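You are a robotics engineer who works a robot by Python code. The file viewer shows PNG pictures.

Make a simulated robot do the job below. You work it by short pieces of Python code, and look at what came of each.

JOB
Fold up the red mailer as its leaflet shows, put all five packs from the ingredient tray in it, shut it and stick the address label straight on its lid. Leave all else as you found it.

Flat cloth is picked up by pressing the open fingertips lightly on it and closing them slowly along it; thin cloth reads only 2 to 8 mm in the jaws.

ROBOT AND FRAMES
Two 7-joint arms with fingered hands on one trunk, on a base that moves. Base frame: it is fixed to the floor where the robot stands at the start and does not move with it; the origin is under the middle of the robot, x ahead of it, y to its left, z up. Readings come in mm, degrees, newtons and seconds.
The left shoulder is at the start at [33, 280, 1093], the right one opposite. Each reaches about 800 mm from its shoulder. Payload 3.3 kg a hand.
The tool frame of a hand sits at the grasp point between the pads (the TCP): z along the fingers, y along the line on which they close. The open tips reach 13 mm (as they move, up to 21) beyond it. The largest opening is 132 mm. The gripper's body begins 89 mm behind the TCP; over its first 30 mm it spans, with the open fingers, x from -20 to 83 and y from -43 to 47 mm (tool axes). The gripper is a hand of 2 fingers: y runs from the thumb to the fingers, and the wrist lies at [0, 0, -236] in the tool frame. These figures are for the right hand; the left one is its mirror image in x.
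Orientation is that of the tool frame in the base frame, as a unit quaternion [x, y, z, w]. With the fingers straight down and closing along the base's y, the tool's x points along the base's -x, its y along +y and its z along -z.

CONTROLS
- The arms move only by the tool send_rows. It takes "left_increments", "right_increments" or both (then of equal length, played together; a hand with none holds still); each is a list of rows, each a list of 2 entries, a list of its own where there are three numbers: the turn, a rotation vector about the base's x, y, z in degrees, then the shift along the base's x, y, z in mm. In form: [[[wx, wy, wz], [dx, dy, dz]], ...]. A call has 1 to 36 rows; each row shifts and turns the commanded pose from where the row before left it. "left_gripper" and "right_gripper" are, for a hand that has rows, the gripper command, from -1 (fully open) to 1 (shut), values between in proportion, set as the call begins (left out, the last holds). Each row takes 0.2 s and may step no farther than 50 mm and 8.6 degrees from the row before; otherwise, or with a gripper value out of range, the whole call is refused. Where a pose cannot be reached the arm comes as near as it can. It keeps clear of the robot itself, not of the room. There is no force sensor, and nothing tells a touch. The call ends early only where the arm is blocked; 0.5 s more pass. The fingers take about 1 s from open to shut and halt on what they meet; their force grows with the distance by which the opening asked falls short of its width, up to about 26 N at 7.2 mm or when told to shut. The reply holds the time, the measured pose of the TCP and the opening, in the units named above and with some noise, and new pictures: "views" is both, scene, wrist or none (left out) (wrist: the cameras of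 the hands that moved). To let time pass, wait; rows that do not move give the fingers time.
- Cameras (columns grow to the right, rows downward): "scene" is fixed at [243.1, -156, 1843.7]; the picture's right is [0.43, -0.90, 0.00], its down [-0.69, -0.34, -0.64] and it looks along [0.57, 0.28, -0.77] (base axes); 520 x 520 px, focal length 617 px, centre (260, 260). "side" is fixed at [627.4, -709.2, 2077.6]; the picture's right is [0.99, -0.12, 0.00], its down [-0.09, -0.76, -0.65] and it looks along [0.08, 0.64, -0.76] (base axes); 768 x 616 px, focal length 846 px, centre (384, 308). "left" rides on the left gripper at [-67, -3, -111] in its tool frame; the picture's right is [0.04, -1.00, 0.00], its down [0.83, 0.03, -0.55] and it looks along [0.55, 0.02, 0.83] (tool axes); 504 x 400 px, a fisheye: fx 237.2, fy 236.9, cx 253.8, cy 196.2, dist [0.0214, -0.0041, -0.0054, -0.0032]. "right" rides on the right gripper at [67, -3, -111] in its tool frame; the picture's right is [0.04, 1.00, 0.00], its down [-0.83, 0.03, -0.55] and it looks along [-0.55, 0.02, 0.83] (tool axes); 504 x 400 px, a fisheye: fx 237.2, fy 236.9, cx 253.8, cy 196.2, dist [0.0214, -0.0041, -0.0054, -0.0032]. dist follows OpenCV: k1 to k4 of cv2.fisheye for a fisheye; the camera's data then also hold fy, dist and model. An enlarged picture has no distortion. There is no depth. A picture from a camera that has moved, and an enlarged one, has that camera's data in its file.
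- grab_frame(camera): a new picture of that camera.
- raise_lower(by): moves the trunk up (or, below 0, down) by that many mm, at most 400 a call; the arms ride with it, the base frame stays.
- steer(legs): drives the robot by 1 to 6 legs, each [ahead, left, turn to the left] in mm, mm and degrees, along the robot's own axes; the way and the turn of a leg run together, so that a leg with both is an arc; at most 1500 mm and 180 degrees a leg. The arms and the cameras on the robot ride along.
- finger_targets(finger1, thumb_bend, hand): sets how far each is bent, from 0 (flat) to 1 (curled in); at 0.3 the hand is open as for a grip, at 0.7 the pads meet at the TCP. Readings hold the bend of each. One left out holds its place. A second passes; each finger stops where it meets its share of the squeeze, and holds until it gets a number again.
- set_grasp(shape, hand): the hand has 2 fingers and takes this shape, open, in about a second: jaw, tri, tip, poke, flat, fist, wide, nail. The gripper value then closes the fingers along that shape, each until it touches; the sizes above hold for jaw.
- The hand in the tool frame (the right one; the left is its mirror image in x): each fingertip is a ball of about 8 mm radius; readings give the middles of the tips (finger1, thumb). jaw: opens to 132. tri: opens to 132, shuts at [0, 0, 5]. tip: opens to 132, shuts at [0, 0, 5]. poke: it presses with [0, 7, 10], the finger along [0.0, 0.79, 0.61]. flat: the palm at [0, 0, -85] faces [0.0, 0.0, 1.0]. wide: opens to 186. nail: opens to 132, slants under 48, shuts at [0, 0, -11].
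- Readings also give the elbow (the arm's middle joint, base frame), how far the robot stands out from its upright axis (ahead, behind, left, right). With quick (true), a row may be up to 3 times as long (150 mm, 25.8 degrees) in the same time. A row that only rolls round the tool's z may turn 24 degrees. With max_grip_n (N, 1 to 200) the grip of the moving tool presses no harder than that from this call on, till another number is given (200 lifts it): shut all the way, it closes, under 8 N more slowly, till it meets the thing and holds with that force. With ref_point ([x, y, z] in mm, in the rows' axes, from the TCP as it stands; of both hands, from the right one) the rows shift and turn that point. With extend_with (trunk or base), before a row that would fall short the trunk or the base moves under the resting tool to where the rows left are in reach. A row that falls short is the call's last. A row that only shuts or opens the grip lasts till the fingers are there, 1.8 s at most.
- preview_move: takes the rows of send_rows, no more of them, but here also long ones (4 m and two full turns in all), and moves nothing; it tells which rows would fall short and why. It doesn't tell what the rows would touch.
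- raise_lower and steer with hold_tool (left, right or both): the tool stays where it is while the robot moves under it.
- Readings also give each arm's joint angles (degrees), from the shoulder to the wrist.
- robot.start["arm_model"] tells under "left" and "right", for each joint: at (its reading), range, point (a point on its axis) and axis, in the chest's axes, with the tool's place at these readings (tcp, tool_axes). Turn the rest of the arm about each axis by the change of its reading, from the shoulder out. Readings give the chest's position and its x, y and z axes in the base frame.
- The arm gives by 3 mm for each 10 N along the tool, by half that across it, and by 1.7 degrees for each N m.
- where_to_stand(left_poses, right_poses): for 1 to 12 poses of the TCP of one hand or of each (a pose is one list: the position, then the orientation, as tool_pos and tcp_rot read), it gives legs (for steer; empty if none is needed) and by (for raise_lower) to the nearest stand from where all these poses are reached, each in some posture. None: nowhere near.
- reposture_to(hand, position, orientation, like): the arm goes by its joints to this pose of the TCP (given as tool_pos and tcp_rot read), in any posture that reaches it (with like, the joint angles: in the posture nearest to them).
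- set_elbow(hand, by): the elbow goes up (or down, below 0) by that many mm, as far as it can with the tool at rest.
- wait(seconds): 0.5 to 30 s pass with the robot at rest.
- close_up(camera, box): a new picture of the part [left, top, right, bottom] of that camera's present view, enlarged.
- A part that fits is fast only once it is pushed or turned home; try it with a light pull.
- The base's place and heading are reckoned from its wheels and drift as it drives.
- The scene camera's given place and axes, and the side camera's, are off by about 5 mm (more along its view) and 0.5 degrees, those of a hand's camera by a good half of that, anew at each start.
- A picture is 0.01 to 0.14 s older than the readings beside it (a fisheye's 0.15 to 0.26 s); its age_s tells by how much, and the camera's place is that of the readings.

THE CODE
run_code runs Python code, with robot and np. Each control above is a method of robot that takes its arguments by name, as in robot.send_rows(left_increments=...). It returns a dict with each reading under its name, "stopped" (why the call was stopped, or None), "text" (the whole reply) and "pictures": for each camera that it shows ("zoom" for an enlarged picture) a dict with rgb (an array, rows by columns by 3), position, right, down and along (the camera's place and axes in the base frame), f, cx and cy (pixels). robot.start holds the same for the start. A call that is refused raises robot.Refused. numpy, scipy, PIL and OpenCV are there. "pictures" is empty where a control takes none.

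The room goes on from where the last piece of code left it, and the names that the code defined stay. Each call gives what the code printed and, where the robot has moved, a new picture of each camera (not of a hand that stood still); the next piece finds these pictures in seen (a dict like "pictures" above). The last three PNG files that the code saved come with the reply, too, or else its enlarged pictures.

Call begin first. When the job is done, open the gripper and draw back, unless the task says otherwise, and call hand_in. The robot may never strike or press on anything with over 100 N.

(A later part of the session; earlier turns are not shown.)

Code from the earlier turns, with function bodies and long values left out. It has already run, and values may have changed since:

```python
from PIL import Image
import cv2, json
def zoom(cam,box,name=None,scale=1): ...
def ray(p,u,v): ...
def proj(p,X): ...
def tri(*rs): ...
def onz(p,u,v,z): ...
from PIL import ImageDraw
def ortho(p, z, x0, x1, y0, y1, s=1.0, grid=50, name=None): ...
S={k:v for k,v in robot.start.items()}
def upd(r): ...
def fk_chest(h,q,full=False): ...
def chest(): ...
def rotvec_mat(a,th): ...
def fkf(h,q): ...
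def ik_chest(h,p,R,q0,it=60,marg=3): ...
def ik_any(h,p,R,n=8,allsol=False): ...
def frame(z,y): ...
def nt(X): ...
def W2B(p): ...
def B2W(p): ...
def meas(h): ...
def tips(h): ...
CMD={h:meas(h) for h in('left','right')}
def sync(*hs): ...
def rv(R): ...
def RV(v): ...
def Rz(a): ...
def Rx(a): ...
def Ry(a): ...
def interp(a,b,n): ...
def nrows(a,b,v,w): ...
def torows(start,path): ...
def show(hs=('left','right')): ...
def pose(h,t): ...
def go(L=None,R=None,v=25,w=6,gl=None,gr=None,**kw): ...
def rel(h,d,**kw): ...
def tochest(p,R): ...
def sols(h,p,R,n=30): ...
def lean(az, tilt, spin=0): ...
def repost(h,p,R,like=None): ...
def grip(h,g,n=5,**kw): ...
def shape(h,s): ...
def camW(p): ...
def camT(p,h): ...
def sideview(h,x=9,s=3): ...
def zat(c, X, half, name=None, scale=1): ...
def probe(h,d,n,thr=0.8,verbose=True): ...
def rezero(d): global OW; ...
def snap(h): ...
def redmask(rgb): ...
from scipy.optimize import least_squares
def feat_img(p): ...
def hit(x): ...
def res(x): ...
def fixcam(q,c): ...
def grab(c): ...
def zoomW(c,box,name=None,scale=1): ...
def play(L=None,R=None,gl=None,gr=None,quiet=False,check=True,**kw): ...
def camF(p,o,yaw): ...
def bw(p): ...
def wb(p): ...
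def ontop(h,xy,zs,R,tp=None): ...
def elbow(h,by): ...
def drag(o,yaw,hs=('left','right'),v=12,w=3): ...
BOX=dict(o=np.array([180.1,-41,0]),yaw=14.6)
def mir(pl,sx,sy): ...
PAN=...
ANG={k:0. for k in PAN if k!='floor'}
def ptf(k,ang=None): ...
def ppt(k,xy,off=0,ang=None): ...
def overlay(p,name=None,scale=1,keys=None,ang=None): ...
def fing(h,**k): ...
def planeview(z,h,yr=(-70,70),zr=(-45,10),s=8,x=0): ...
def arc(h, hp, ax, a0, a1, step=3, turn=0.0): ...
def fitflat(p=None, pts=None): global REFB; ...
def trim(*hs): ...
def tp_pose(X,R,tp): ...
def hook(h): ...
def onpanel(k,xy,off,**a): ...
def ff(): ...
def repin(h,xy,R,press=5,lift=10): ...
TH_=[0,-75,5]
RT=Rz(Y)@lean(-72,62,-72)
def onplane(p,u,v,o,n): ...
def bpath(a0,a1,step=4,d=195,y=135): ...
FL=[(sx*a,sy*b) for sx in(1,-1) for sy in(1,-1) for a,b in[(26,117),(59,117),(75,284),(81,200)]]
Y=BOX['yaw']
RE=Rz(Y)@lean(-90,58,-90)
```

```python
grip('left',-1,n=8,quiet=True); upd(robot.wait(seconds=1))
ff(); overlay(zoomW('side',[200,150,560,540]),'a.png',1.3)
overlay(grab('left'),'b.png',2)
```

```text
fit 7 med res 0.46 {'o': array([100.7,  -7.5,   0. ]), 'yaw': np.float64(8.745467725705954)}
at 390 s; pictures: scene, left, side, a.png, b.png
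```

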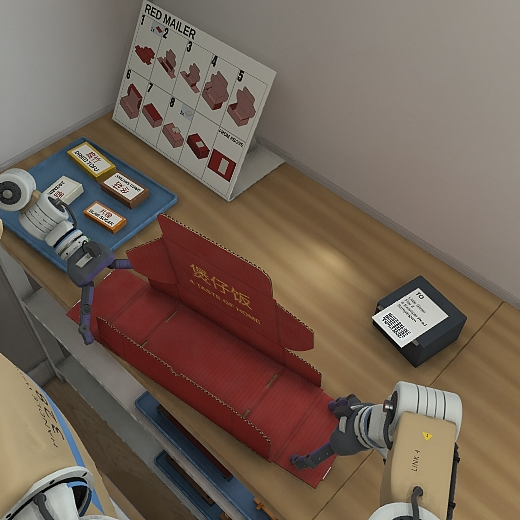

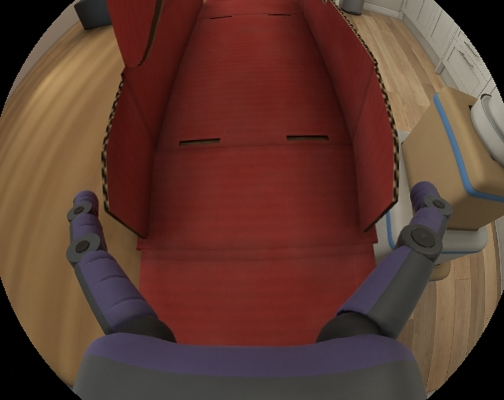

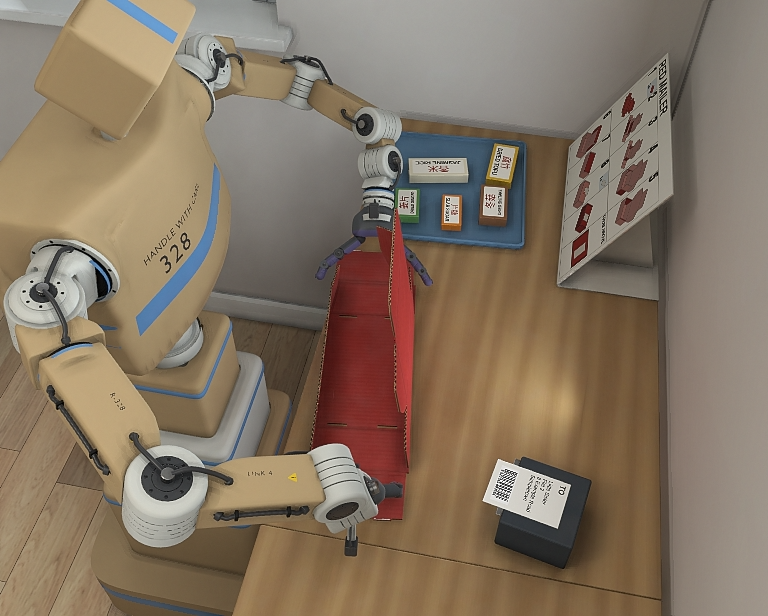

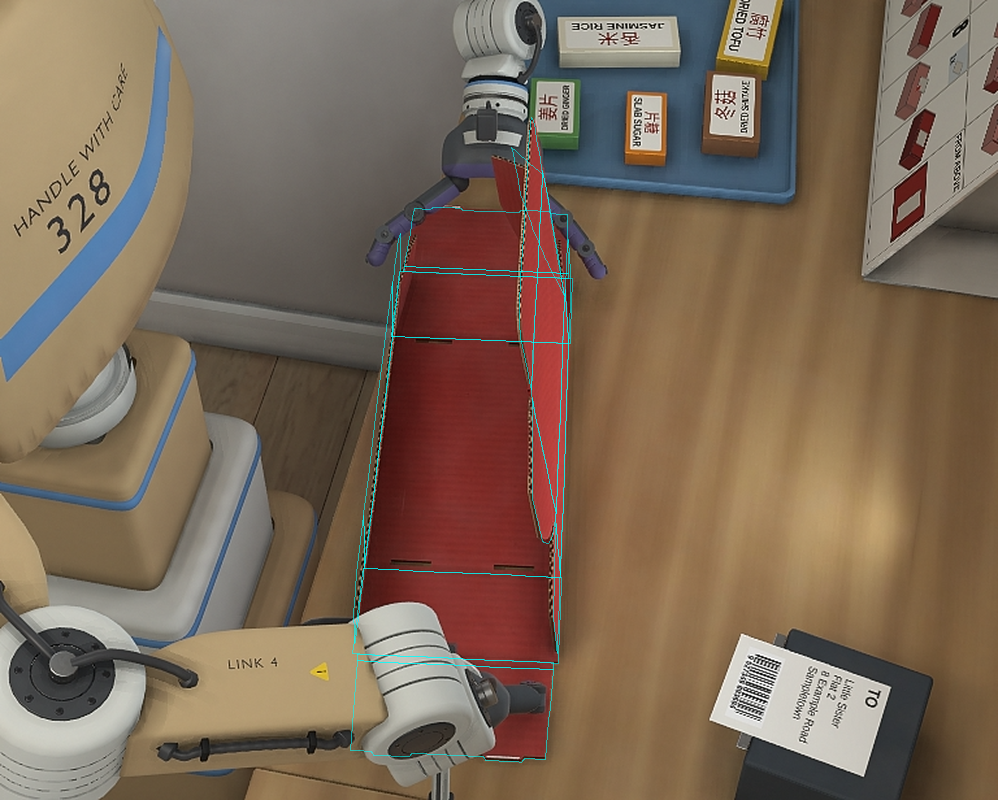

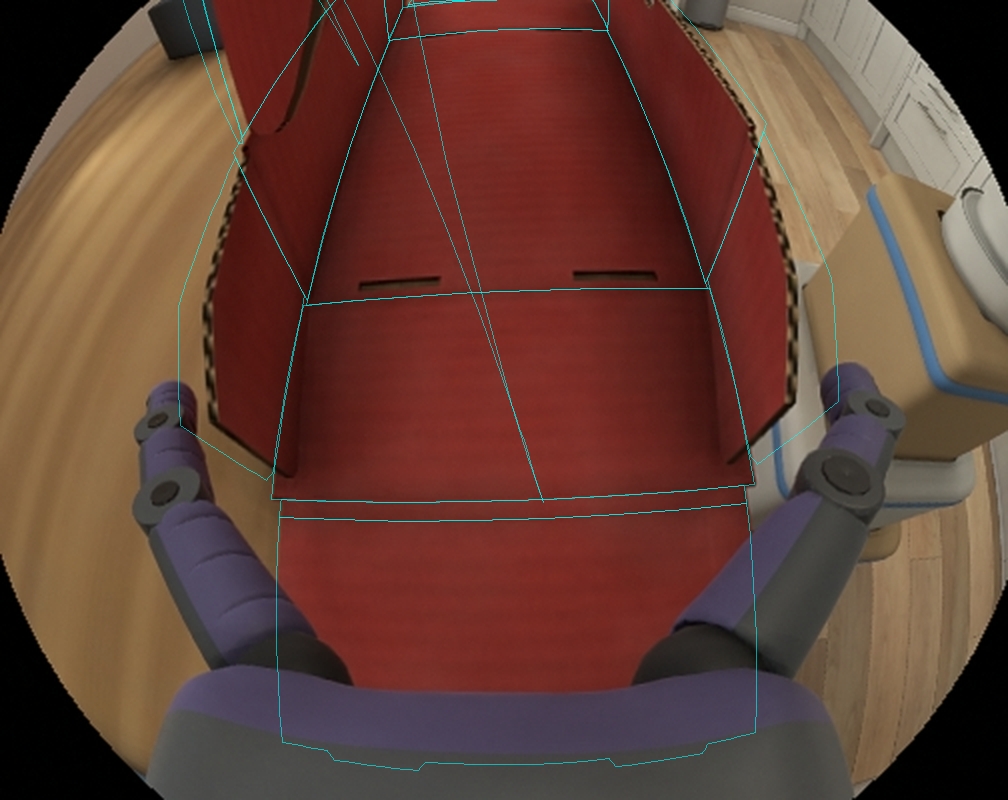

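```python
go(L=(bw([0,189,14]),RE),v=6); print(wb(tips('left')))
for g,y in((-0.55,189),(-0.25,188),(0.1,184),(0.38,174)):
    play(L=interp(CMD['left'],(bw([0,y,14.5]),RE),4),gl=g,quiet=True); print(g,wb(tips('left')).ravel())
```

```text
left p [ 73.1 180.6  14.9] err [1.1 1.2 0.9] rot [ 0.   0.1 -0.1] w 185.1 tips [170.8 205.2  21.6 -29.  178.8  23.1] q [ 27  54 -41  99 -54  16 121]
[[101.6 199.6  21.6]
 [-99.9 203.8  23.1]]
-0.55 [ 81.  185.3  13.3 -81.  186.6  15.1]
-0.25 [ 24.7 184.3  14.2 -32.9 183.2  13.3]
0.1 [ 50.2 180.4  13.7 -59.1 181.5  14. ]
0.38 [ 50.  167.2  14.  -49.1 169.2  14. ]
at 397 s; pictures: scene, left, side
```

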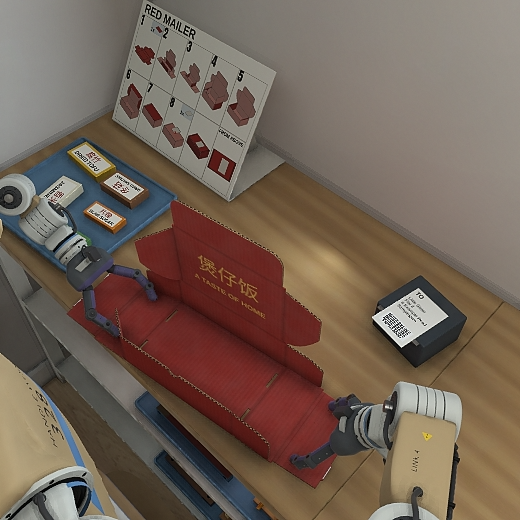

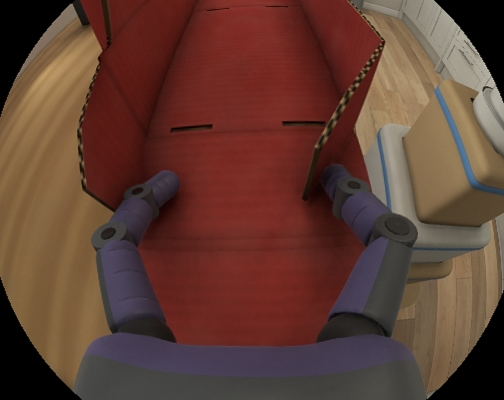

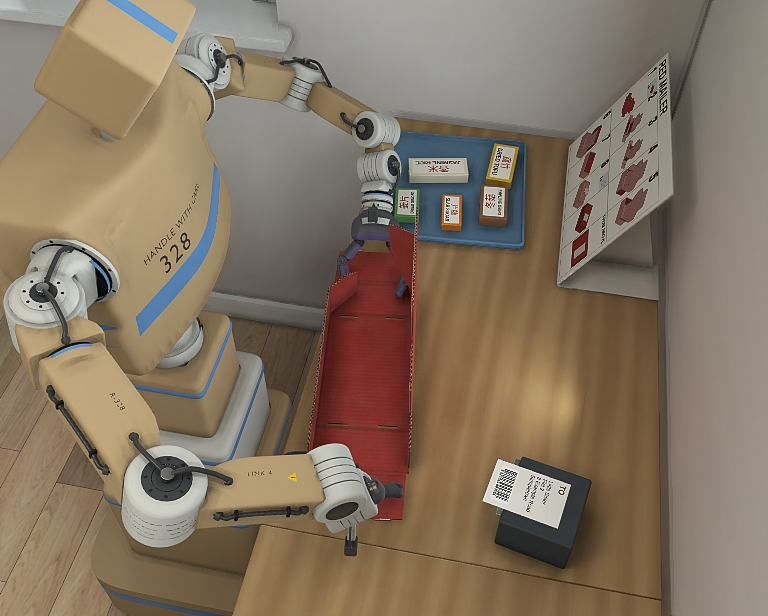

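```python
go(L=(bw([-3,235,24]),RE),v=8); print(wb(tips('left')))
upd(robot.wait(seconds=1)); print(wb(tips('left')))
shape('left','jaw'); grip('left',-1,n=6,quiet=True); print(S['left_fingertips'])
ff(); ANG.update(eFL=15,eBL=15,F=95); overlay(grab('left'),'b.png',2)
```

```text
left p [ 63.2 224.4  24.8] err [1.2 0.  0.8] rot [-0.1  0.  -0.1] w 85.1 tips [113.2 226.1  21.9  14.  213.9  22.8] q [ 24  60 -38  99 -55  22 119]
[[ 47.8 229.   21.9]
 [-52.1 232.   22.8]]
[[ 48.1 228.9  21.7]
 [-51.7 231.8  22.6]]
[[-0.4, 73.4, 5.3], [-0.7, -75.1, 3.8]]
fit 7 med res 0.47 {'o': array([103.5,  -6.7,   0. ]), 'yaw': np.float64(7.814272202255316)}
at 403 s; pictures: scene, left, side, b.png
```

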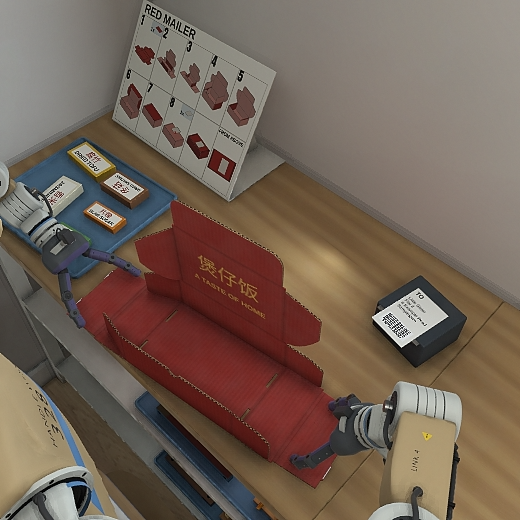

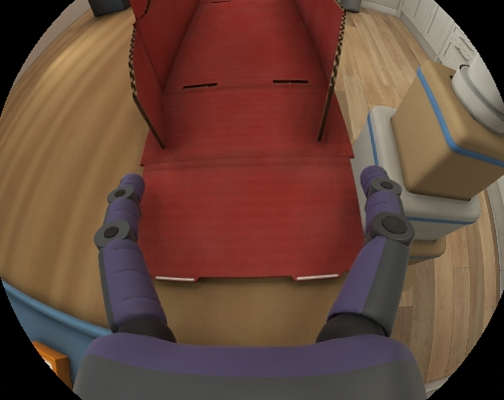

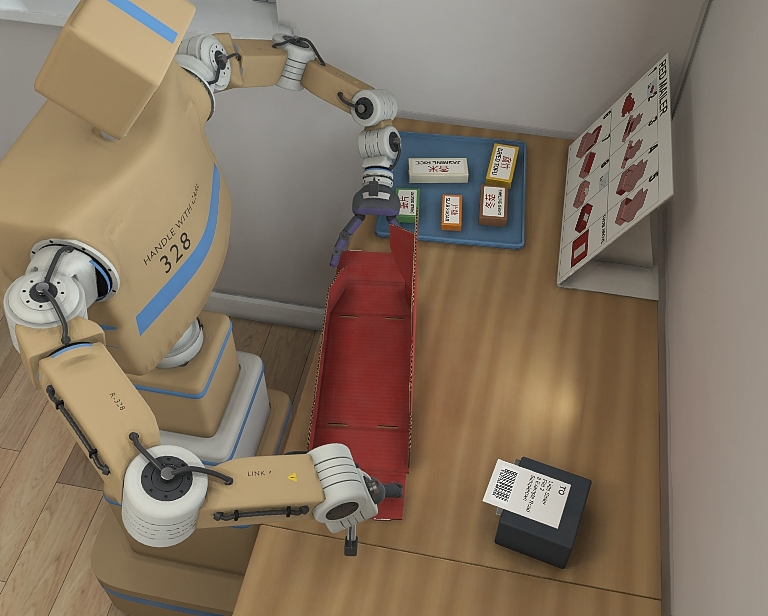

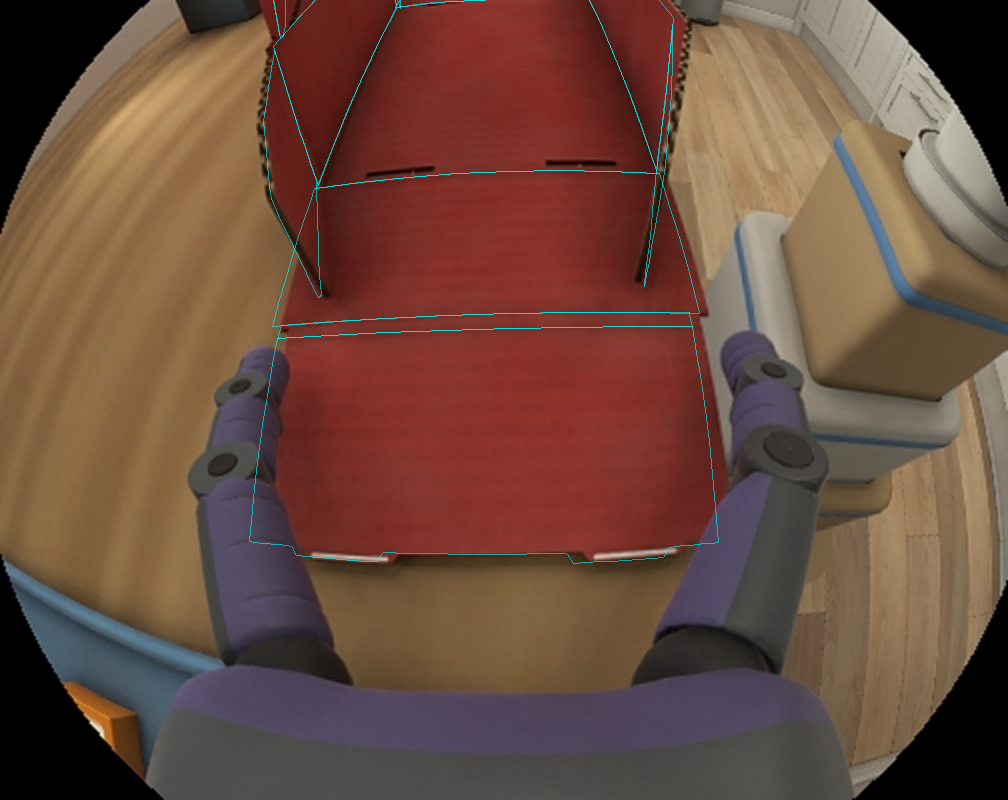

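```python
def fitpose(cams=('side','left','right'),pts=None,apply=True,s_=24):
    def fi(q):
        im=np.array(ortho(q,2,-200,420,-320,320,2,grid=0)).astype(np.float32)
        return cv2.GaussianBlur((im[...,1]-im[...,0])/(im[...,0]+im[...,1]+1),(0,0),1.5)
    A=[];B=[]
    for c in cams:
        p=zat('side',bw([0,0,0]),190) if c=='side' else grab(c)
        f=fi(camF(p,BOX['o'],BOX['yaw']));k=0
        for x,y in pts or FL:
            X=bw([x,y,2]); d=X-p['position']
            if c!='side' and (np.linalg.norm(d)>330 or -d[2]/np.linalg.norm(d)<0.45): continue
            u=int((320-y)*2);v=int((420-x)*2);r_=18
            w=f[v-r_-s_:v+r_+s_+1,u-r_-s_:u+r_+s_+1]
            _,mx,_,(a,b)=cv2.minMaxLoc(cv2.matchTemplate(w,REFB[v-r_:v+r_+1,u-r_:u+r_+1],cv2.TM_CCOEFF_NORMED))
            if mx>0.8 and 0<min(a,b) and max(a,b)<2*s_: A.append((x,y));B.append((x-(b-s_)/2,y-(a-s_)/2));k+=1
    A=np.array(A,float);B=np.array(B,float)
    if len(A)<3: print('too few',len(A)); return
    f_=lambda x:(A@Rz(x[2])[:2,:2].T+x[:2]-B).ravel()
    s=least_squares(f_,[*np.median(B-A,0),0.],loss='cauchy',f_scale=1.5)
    if apply: BOX['o']=bw([s.x[0],s.x[1],0]);BOX['yaw']+=s.x[2]
    print('fit',len(A),'med res',np.median(abs(f_(s.x))).round(2),'delta',s.x,BOX['o'],round(BOX['yaw'],1))
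BOX['o']=np.array([101.5,-7.2,0]);BOX['yaw']=8.4
fitpose()
Y=BOX['yaw']; RE=Rz(Y)@lean(-90,58,-90)
F1=[0,74,5]; TH_=[0,-75,5]
def eartip(sx,sy,phi,r,z=14):
    a=np.radians(phi); return bw([sx*(79.5-r*np.sin(a)+9*np.cos(a)),sy*(121+r*np.cos(a)+9*np.sin(a)),z])
def earpath(sx,sy,a0,a1,R,tp,step=6): return [tp_pose(eartip(sx,sy,a,np.interp(a,[20,90,135],[62,56,54])),R,tp) for a in np.linspace(a0,a1,int(abs(a1-a0)/step)+2)]
go(L=tp_pose(bw([-85,232,18]),RE,F1)); trim('left')
go(L=tp_pose(eartip(-1,1,6,62),RE,F1),v=10)
play(L=earpath(-1,1,6,90,RE,F1)); print(wb(tips('left')))
ANG.update(eFL=90); overlay(grab('left'),'a.png',2)
```

```text
fit 16 med res 0.48 delta [ 1.3 -0.  -0.2] [102.8  -7.    0. ] 8.2
left p [-89.7 204.5  22.2] err [-1.6  0.3  1.6] rot [ 0.1 -0.  -0.1] w 131.3 tips [ -16.4  210.2   19.7 -163.6  190.3   20.7] q [-15  81 -34 129 -22  14 119]
left p [-75.  156.2  16.7] err [ 3.3 -0.5  0.1] rot [-0.   0.1 -0. ] w 131.3 tips [  -1.7  161.9   14.1 -148.8  142.    15.4] q [ -6  68 -36 130 -33   3 121]
left p [ -9.1 111.7  15.8] err [ 3.7 -0.2 -0.8] rot [ 0.1 -0.   0.2] w 131.5 tips [ 66.8 118.   13.1 -82.9  97.2  14.3] q [ 12  53 -39 121 -46  -2 127]
[[ -17.9  128.9   13.1]
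 [-169.   129.6   14.3]]
at 410 s; pictures: scene, left, side, a.png
```

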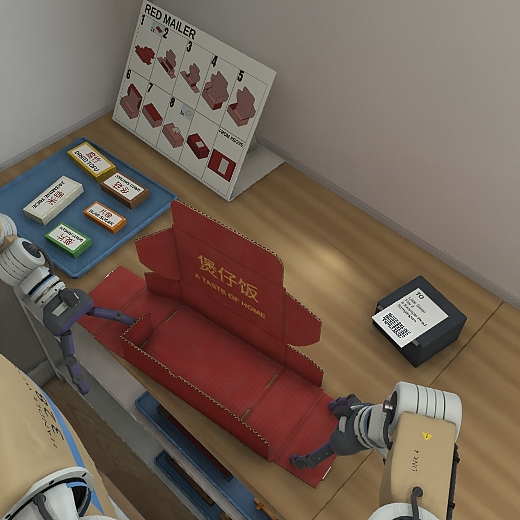

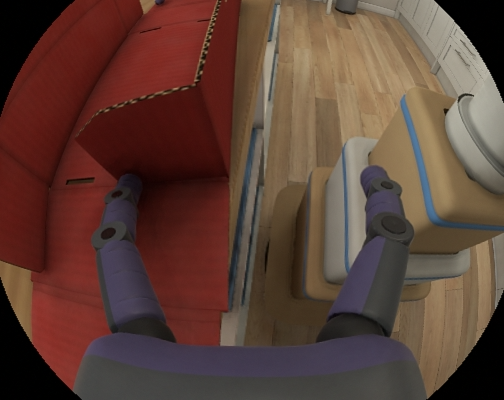

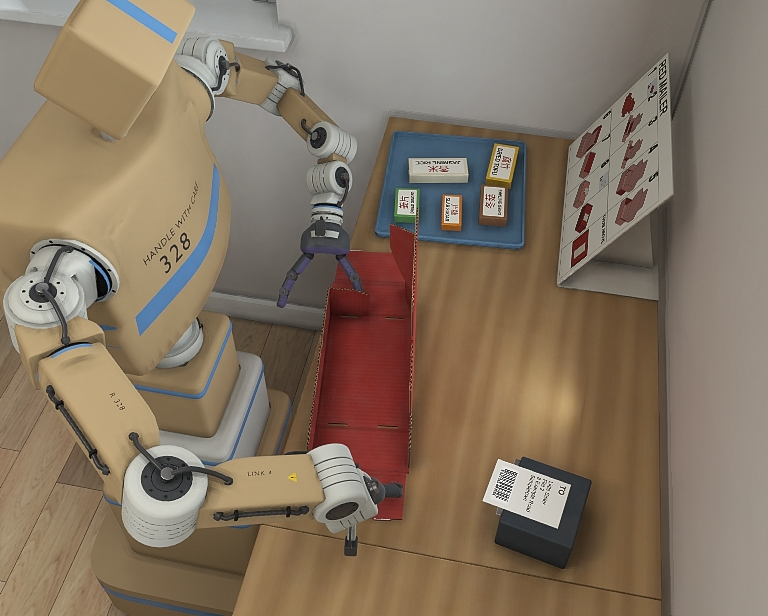

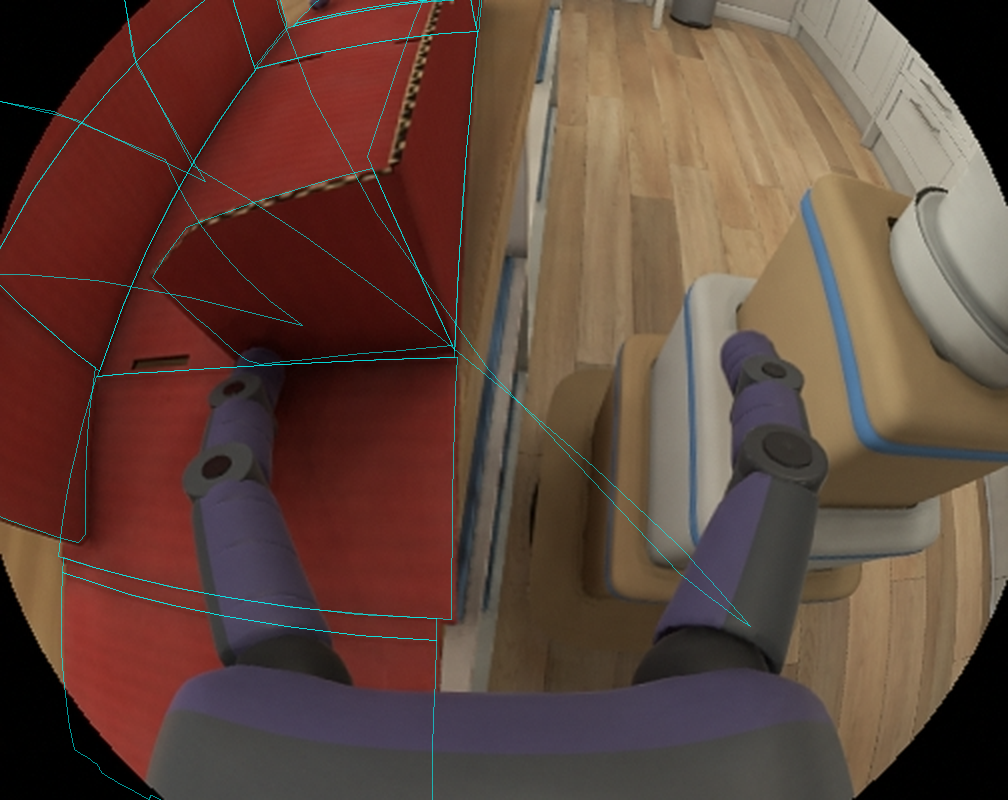

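```python
def overlay(p,name=None,scale=1,keys=None,ang=None):
    im=Image.fromarray(p['rgb']); im=im.resize((int(im.width*scale),int(im.height*scale)),Image.LANCZOS); d=ImageDraw.Draw(im,'RGBA')
    for k in keys or PAN:
        o=PAN[k][3]; P3=np.array([ppt(k,q,0,ang) for q in o+[o[0]]])
        P3=np.concatenate([np.linspace(P3[i],P3[i+1],12) for i in range(len(o))])
        v=P3-p['position']; ok=(v@p['along'])/np.linalg.norm(v,axis=1)>0.45; uv=proj(p,P3)*scale
        for i in range(len(uv)-1):
            if ok[i] and ok[i+1]: d.line([tuple(uv[i]),tuple(uv[i+1])],fill=(0,255,255,150),width=1)
    if name: im.save(name)
    return im
play(L=earpath(-1,1,90,134,RE,F1)); print(wb(tips('left'))); upd(robot.wait(seconds=1))
ANG.update(eFL=134,F=91); overlay(grab('left'),'a.png',2)
play(L=earpath(-1,1,134,70,RE,F1)); upd(robot.wait(seconds=0.5))
ANG.update(eFL=92,F=92); overlay(grab('left'),'b.png',2)
```

```text
left p [-15.9  69.7  17. ] err [ 1.9 -1.1  0.4] rot [0.  0.1 0.3] w 130.7 tips [ 58.   76.2  13.7 -89.7  55.1  15.7] q [ 14  46 -42 123 -47 -10 129]
[[ -32.5   88.7   13.7]
 [-181.7   88.9   15.7]]
left p [-18.7 129.2  16.4] err [ 1.7 -1.1 -0.2] rot [ 0.  -0.   0.1] w 131.7 tips [ 54.7 135.   13.4 -92.1 114.4  14.5] q [  9  57 -38 122 -45   1 127]
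at 416 s; pictures: scene, left, side, a.png, b.png
```

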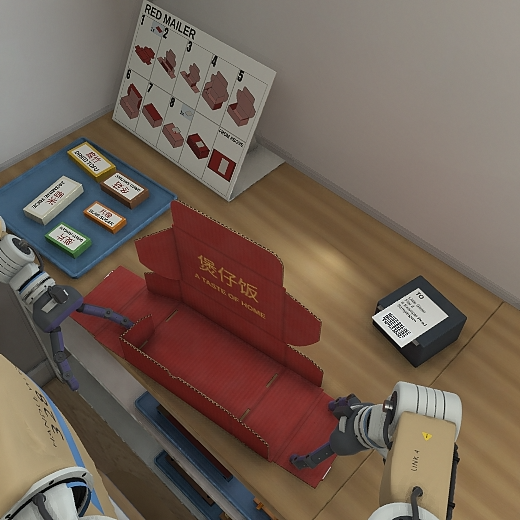

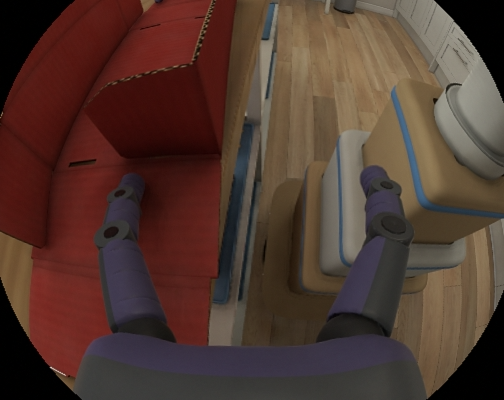

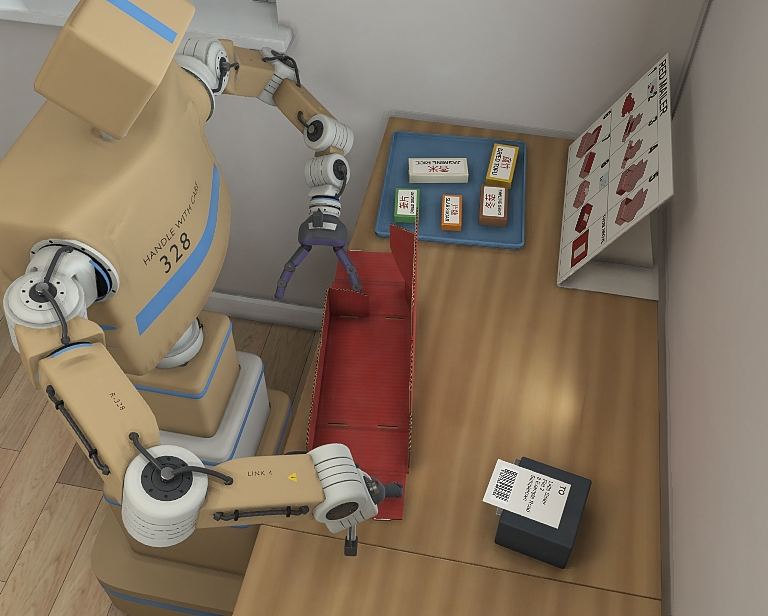

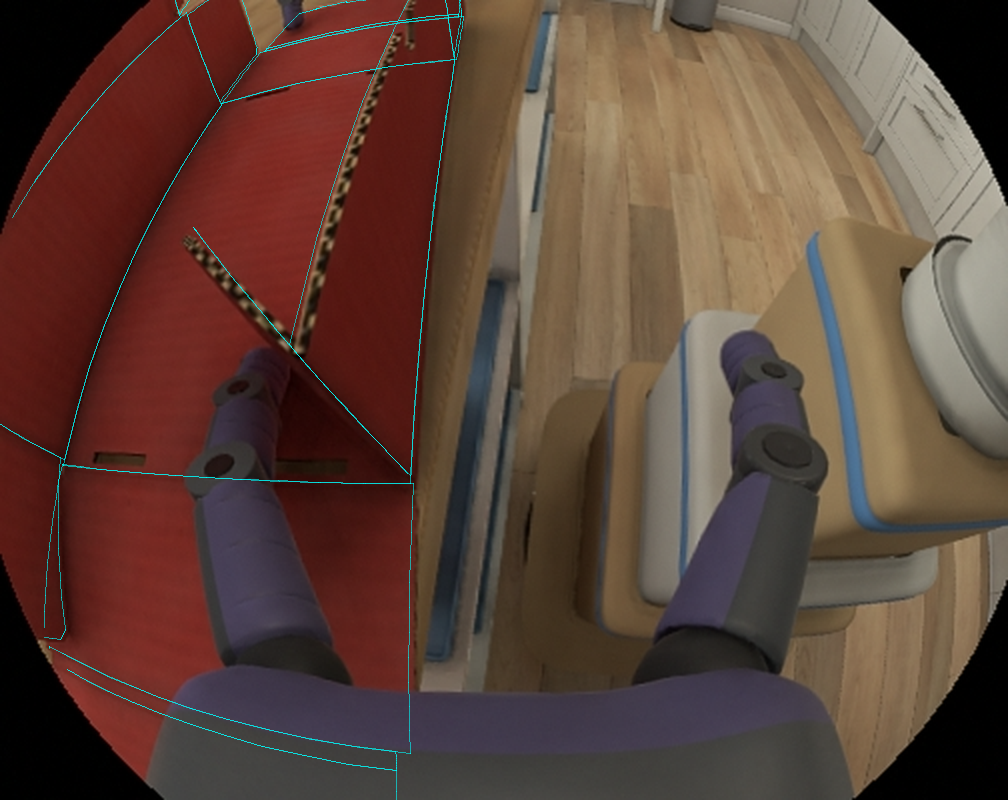

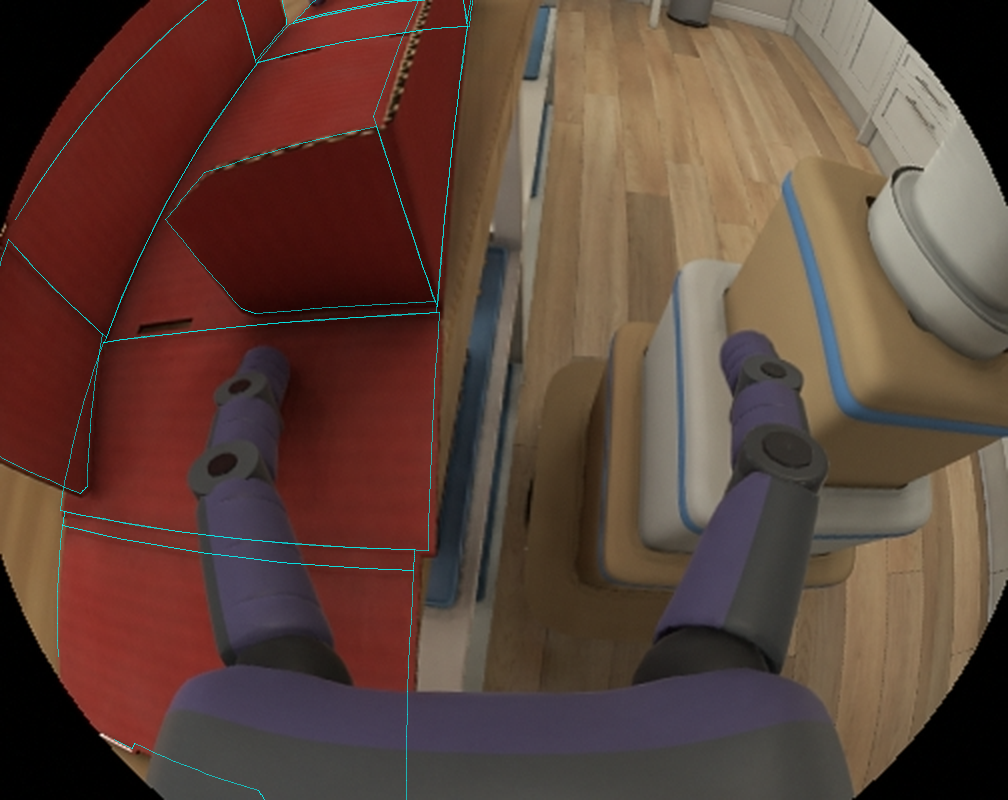

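```python
go(L=tp_pose(bw([-28,232,22]),RE,F1),quiet=True)
go(L=tp_pose(bw([85,232,20]),RE,TH_),v=35); trim('left')
go(L=tp_pose(eartip(1,1,6,62),RE,TH_),v=10)
play(L=earpath(1,1,6,134,RE,TH_)); print(wb(tips('left'))); upd(robot.wait(seconds=1))
ANG.update(eBL=134,B=91); overlay(grab('left'),'a.png',2)
play(L=earpath(1,1,134,70,RE,TH_)); upd(robot.wait(seconds=0.5))
go(L=tp_pose(bw([28,205,30]),RE,TH_))
ANG.update(eBL=92,B=92,lid=0); overlay(grab('left'),'b.png',2)
```

```text
left p [230.3 249.9  20.4] err [ 2.7  0.4 -2.2] rot [-0.   0.3  0.1] w 131.7 tips [303.6 255.7  16.9 156.8 235.1  19. ] q [ 72  28 -99  23 -52  66 108]
left p [230.3 202.3  17.5] err [-1.2  1.1  0.9] rot [0.1 0.3 0.2] w 131.7 tips [303.6 208.3  14.1 156.8 187.4  16.1] q [ 70  24 -83  23 -64  52  98]
left p [198.4 102.3  16.7] err [0.7 0.6 0.1] rot [-0.2  0.2 -0. ] w 131.3 tips [271.7 107.9  13.5 125.3  87.8  15. ] q [ 49  26 -44  59 -67  12 108]
[[183.6  89.8  13.5]
 [ 35.8  90.7  15. ]]
left p [183.2 159.6  18.6] err [-0.1  0.   2. ] rot [-0.1  0.1  0.1] w 132.1 tips [256.5 165.4  15.5 109.  144.4  16.1] q [ 47  33 -42  61 -71  16 106]
left p [175.1 213.3  32.8] err [ 0.  -1.4  0.2] rot [-0.1 -0.   0.2] w 132.1 tips [248.4 219.2  29.8 100.9 198.1  30.2] q [ 49  41 -45  61 -73  23 104]
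at 433 s; pictures: scene, left, side, a.png, b.png
```

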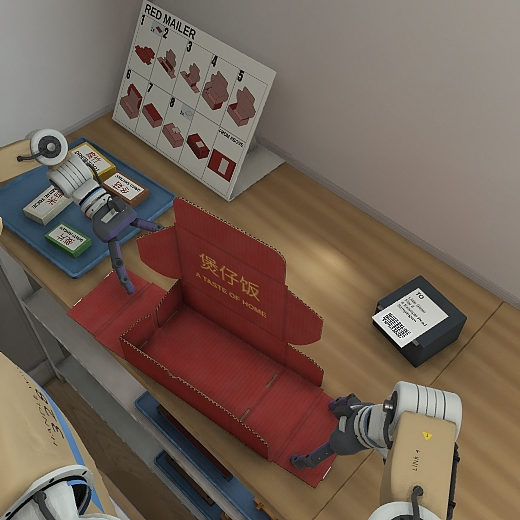

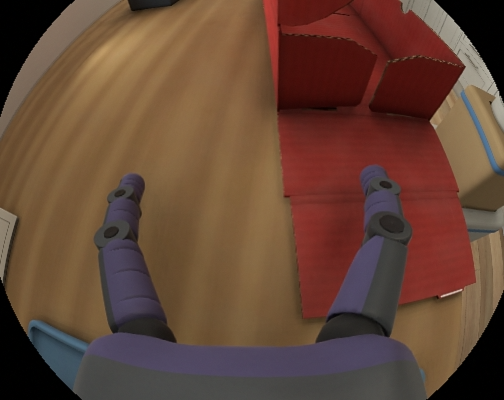

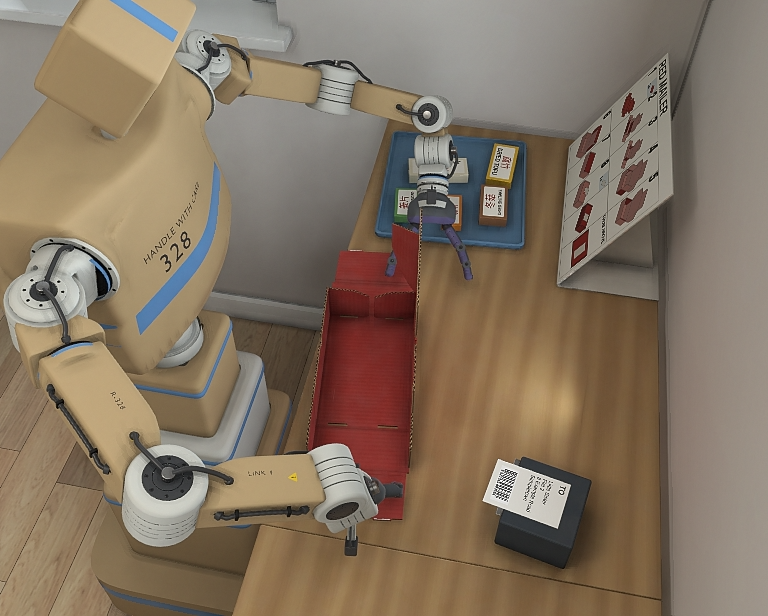

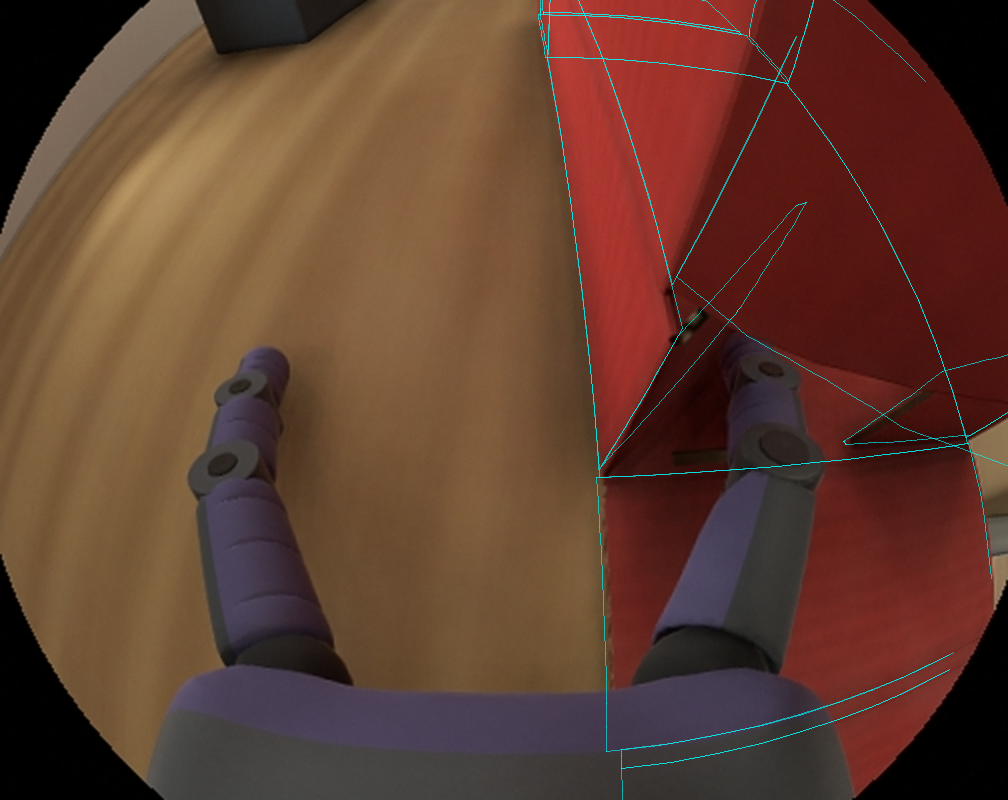

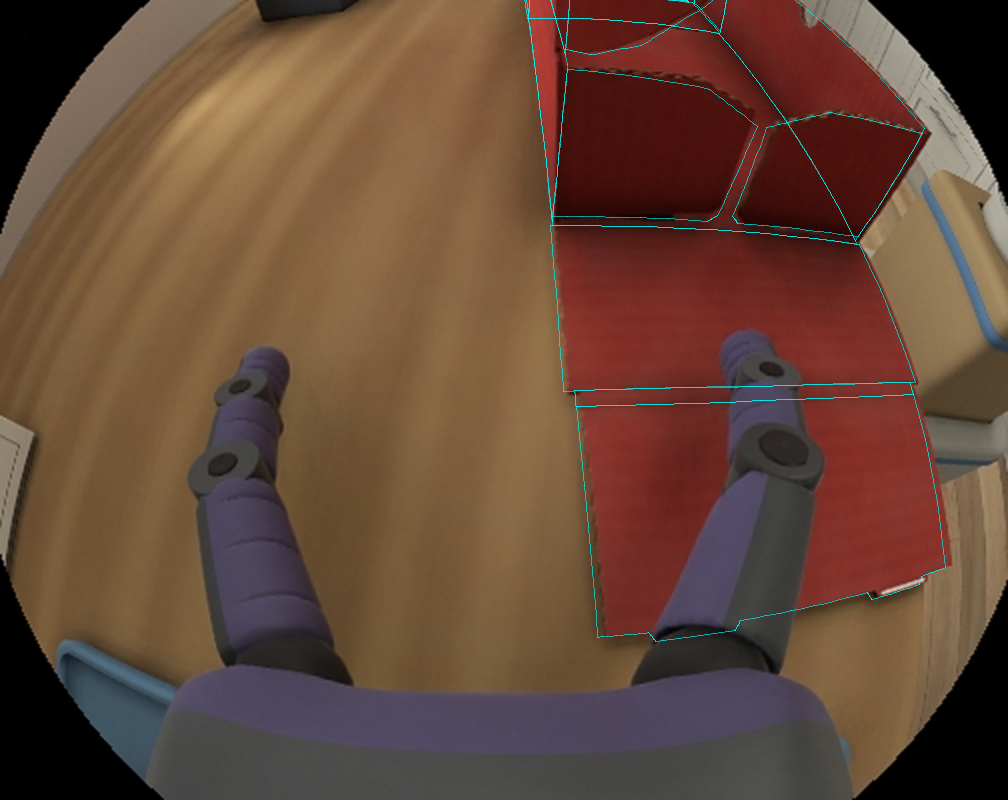

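```python
go(L=(bw([60,260,120]),RE),quiet=True)
def fitang(obs,keys,pose=False):
    # obs: (pic, panel, xy, (u,v)); fits the listed fold angles (and the pose)
    o0=BOX['o'].copy();y0=BOX['yaw']
    def f(x):
        for k,v in zip(keys,x): ANG[k]=v
        if pose: BOX['o']=o0+[x[-3],x[-2],0];BOX['yaw']=y0+x[-1]
        out=[]
        for p,k,xy,uv in obs:
            o,d=ray(p,*uv); out+=list(np.cross(ppt(k,xy)-o,d))
        return np.array(out)
    s=least_squares(f,[ANG[k] for k in keys]+([0,0,0] if pose else [])); r=f(s.x)
    print({k:round(ANG[k],1) for k in keys},BOX['o'],round(BOX['yaw'],1),'res',np.linalg.norm(r.reshape(-1,3),axis=1))
ANG.update(B=91,lid=-2,fL=32)
zs=zoomW('side',[290,180,490,480]); overlay(zs,'a.png',1.6)
zc=zoomW('scene',[110,180,340,410]); overlay(zc,'b.png',2)
```

```text
at 435 s; pictures: scene, left, side, a.png, b.png
```

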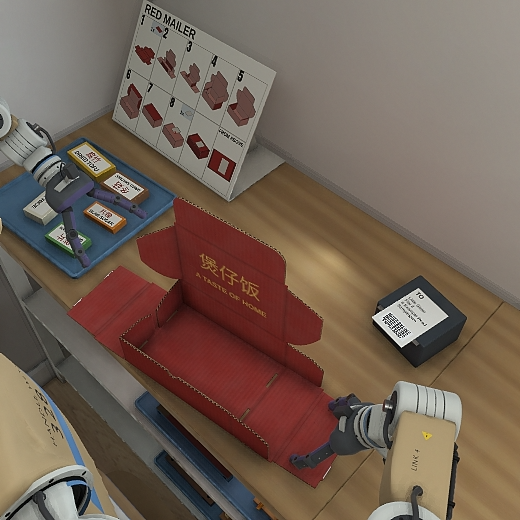

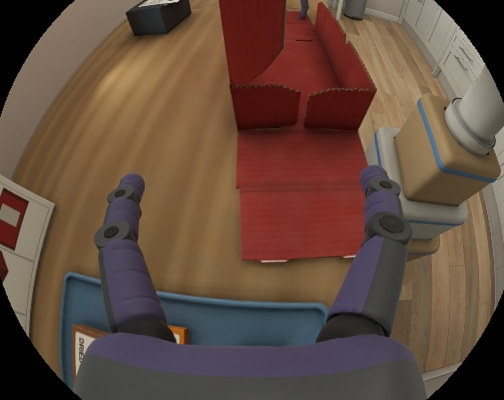

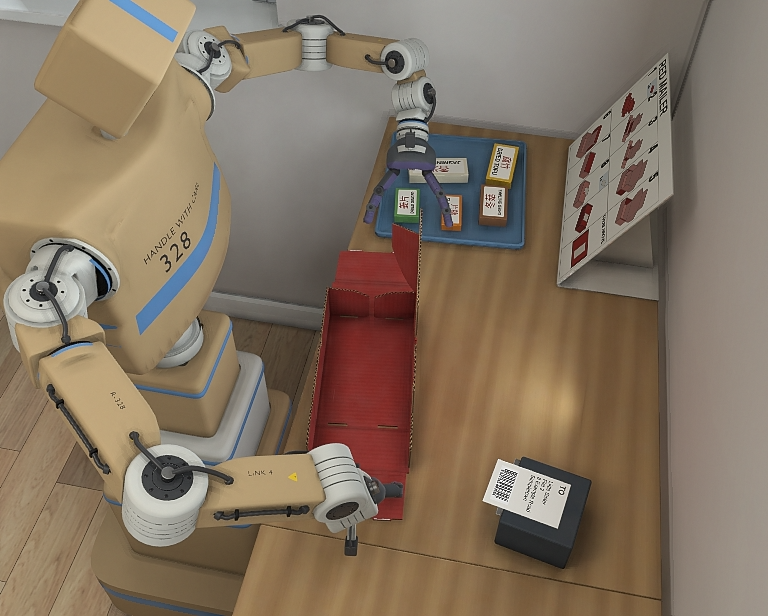

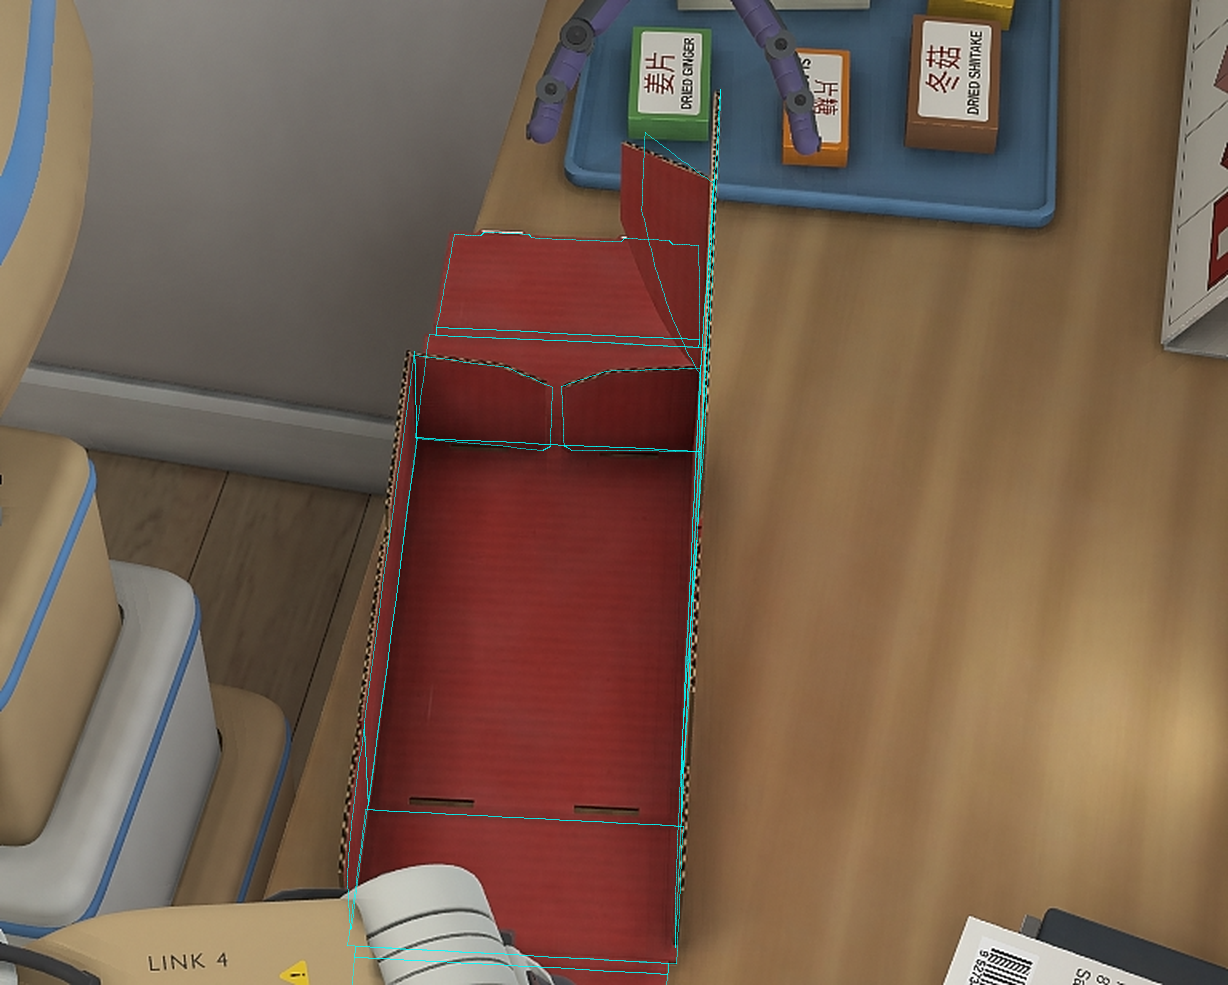

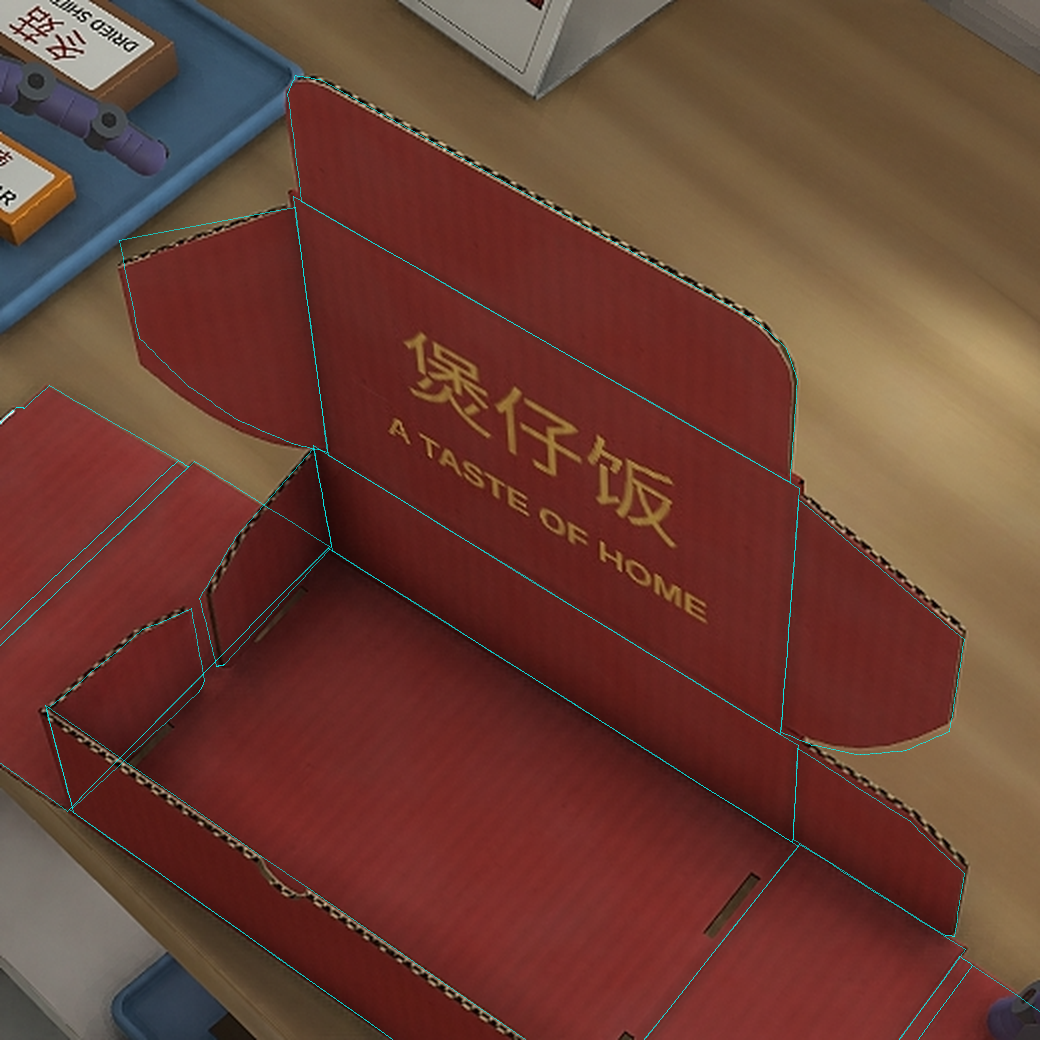

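```python
ANG.update(B=89.5,lid=0,F=90.5,fL=46)
def forkR(alpha,z=(0,-.42,-.91)):
    a=np.radians(alpha); z=np.array(z)/np.linalg.norm(z); y=-np.array([np.cos(a),np.sin(a),0]); y[2]=-(y[:2]@z[:2])/z[2]
    return Rz(BOX['yaw'])@frame(z,y)
FA=[0,35,5]
R0=forkR(170); zt=R0[:,2]
go(L=(bw([50,270,230]),RE),gl=0.16,quiet=True)
p0=tp_pose(bw([97,122,192]),R0,FA)
go(L=(p0[0]-zt*75,R0),w=7); trim('left'); print(S['left_fingertips'])
go(L=p0,v=15); print(wb(tips('left')))
```

```text
left p [140.9 159.7 261.8] err [-0.9 -2.1 -0. ] rot [-0.2  0.3  0.1] w 55.3 tips [177.1 156.6 260.4 104.9 158.8 255. ] q [110  34 -80  93 -85  26 154]
[[-0.1, 36.1, 4.6], [-0.1, -36.4, 4.5]]
left p [145.8 131.  195. ] err [-0.5  0.3  1.3] rot [-0.2  0.3 -0.1] w 55.3 tips [182.  127.8 193.6 109.8 130.2 188.2] q [108  33 -95  98 -67  21 159]
[[ 97.6 122.2 193.6]
 [ 26.4 134.9 188.2]]
at 440 s; pictures: scene, left, side
```

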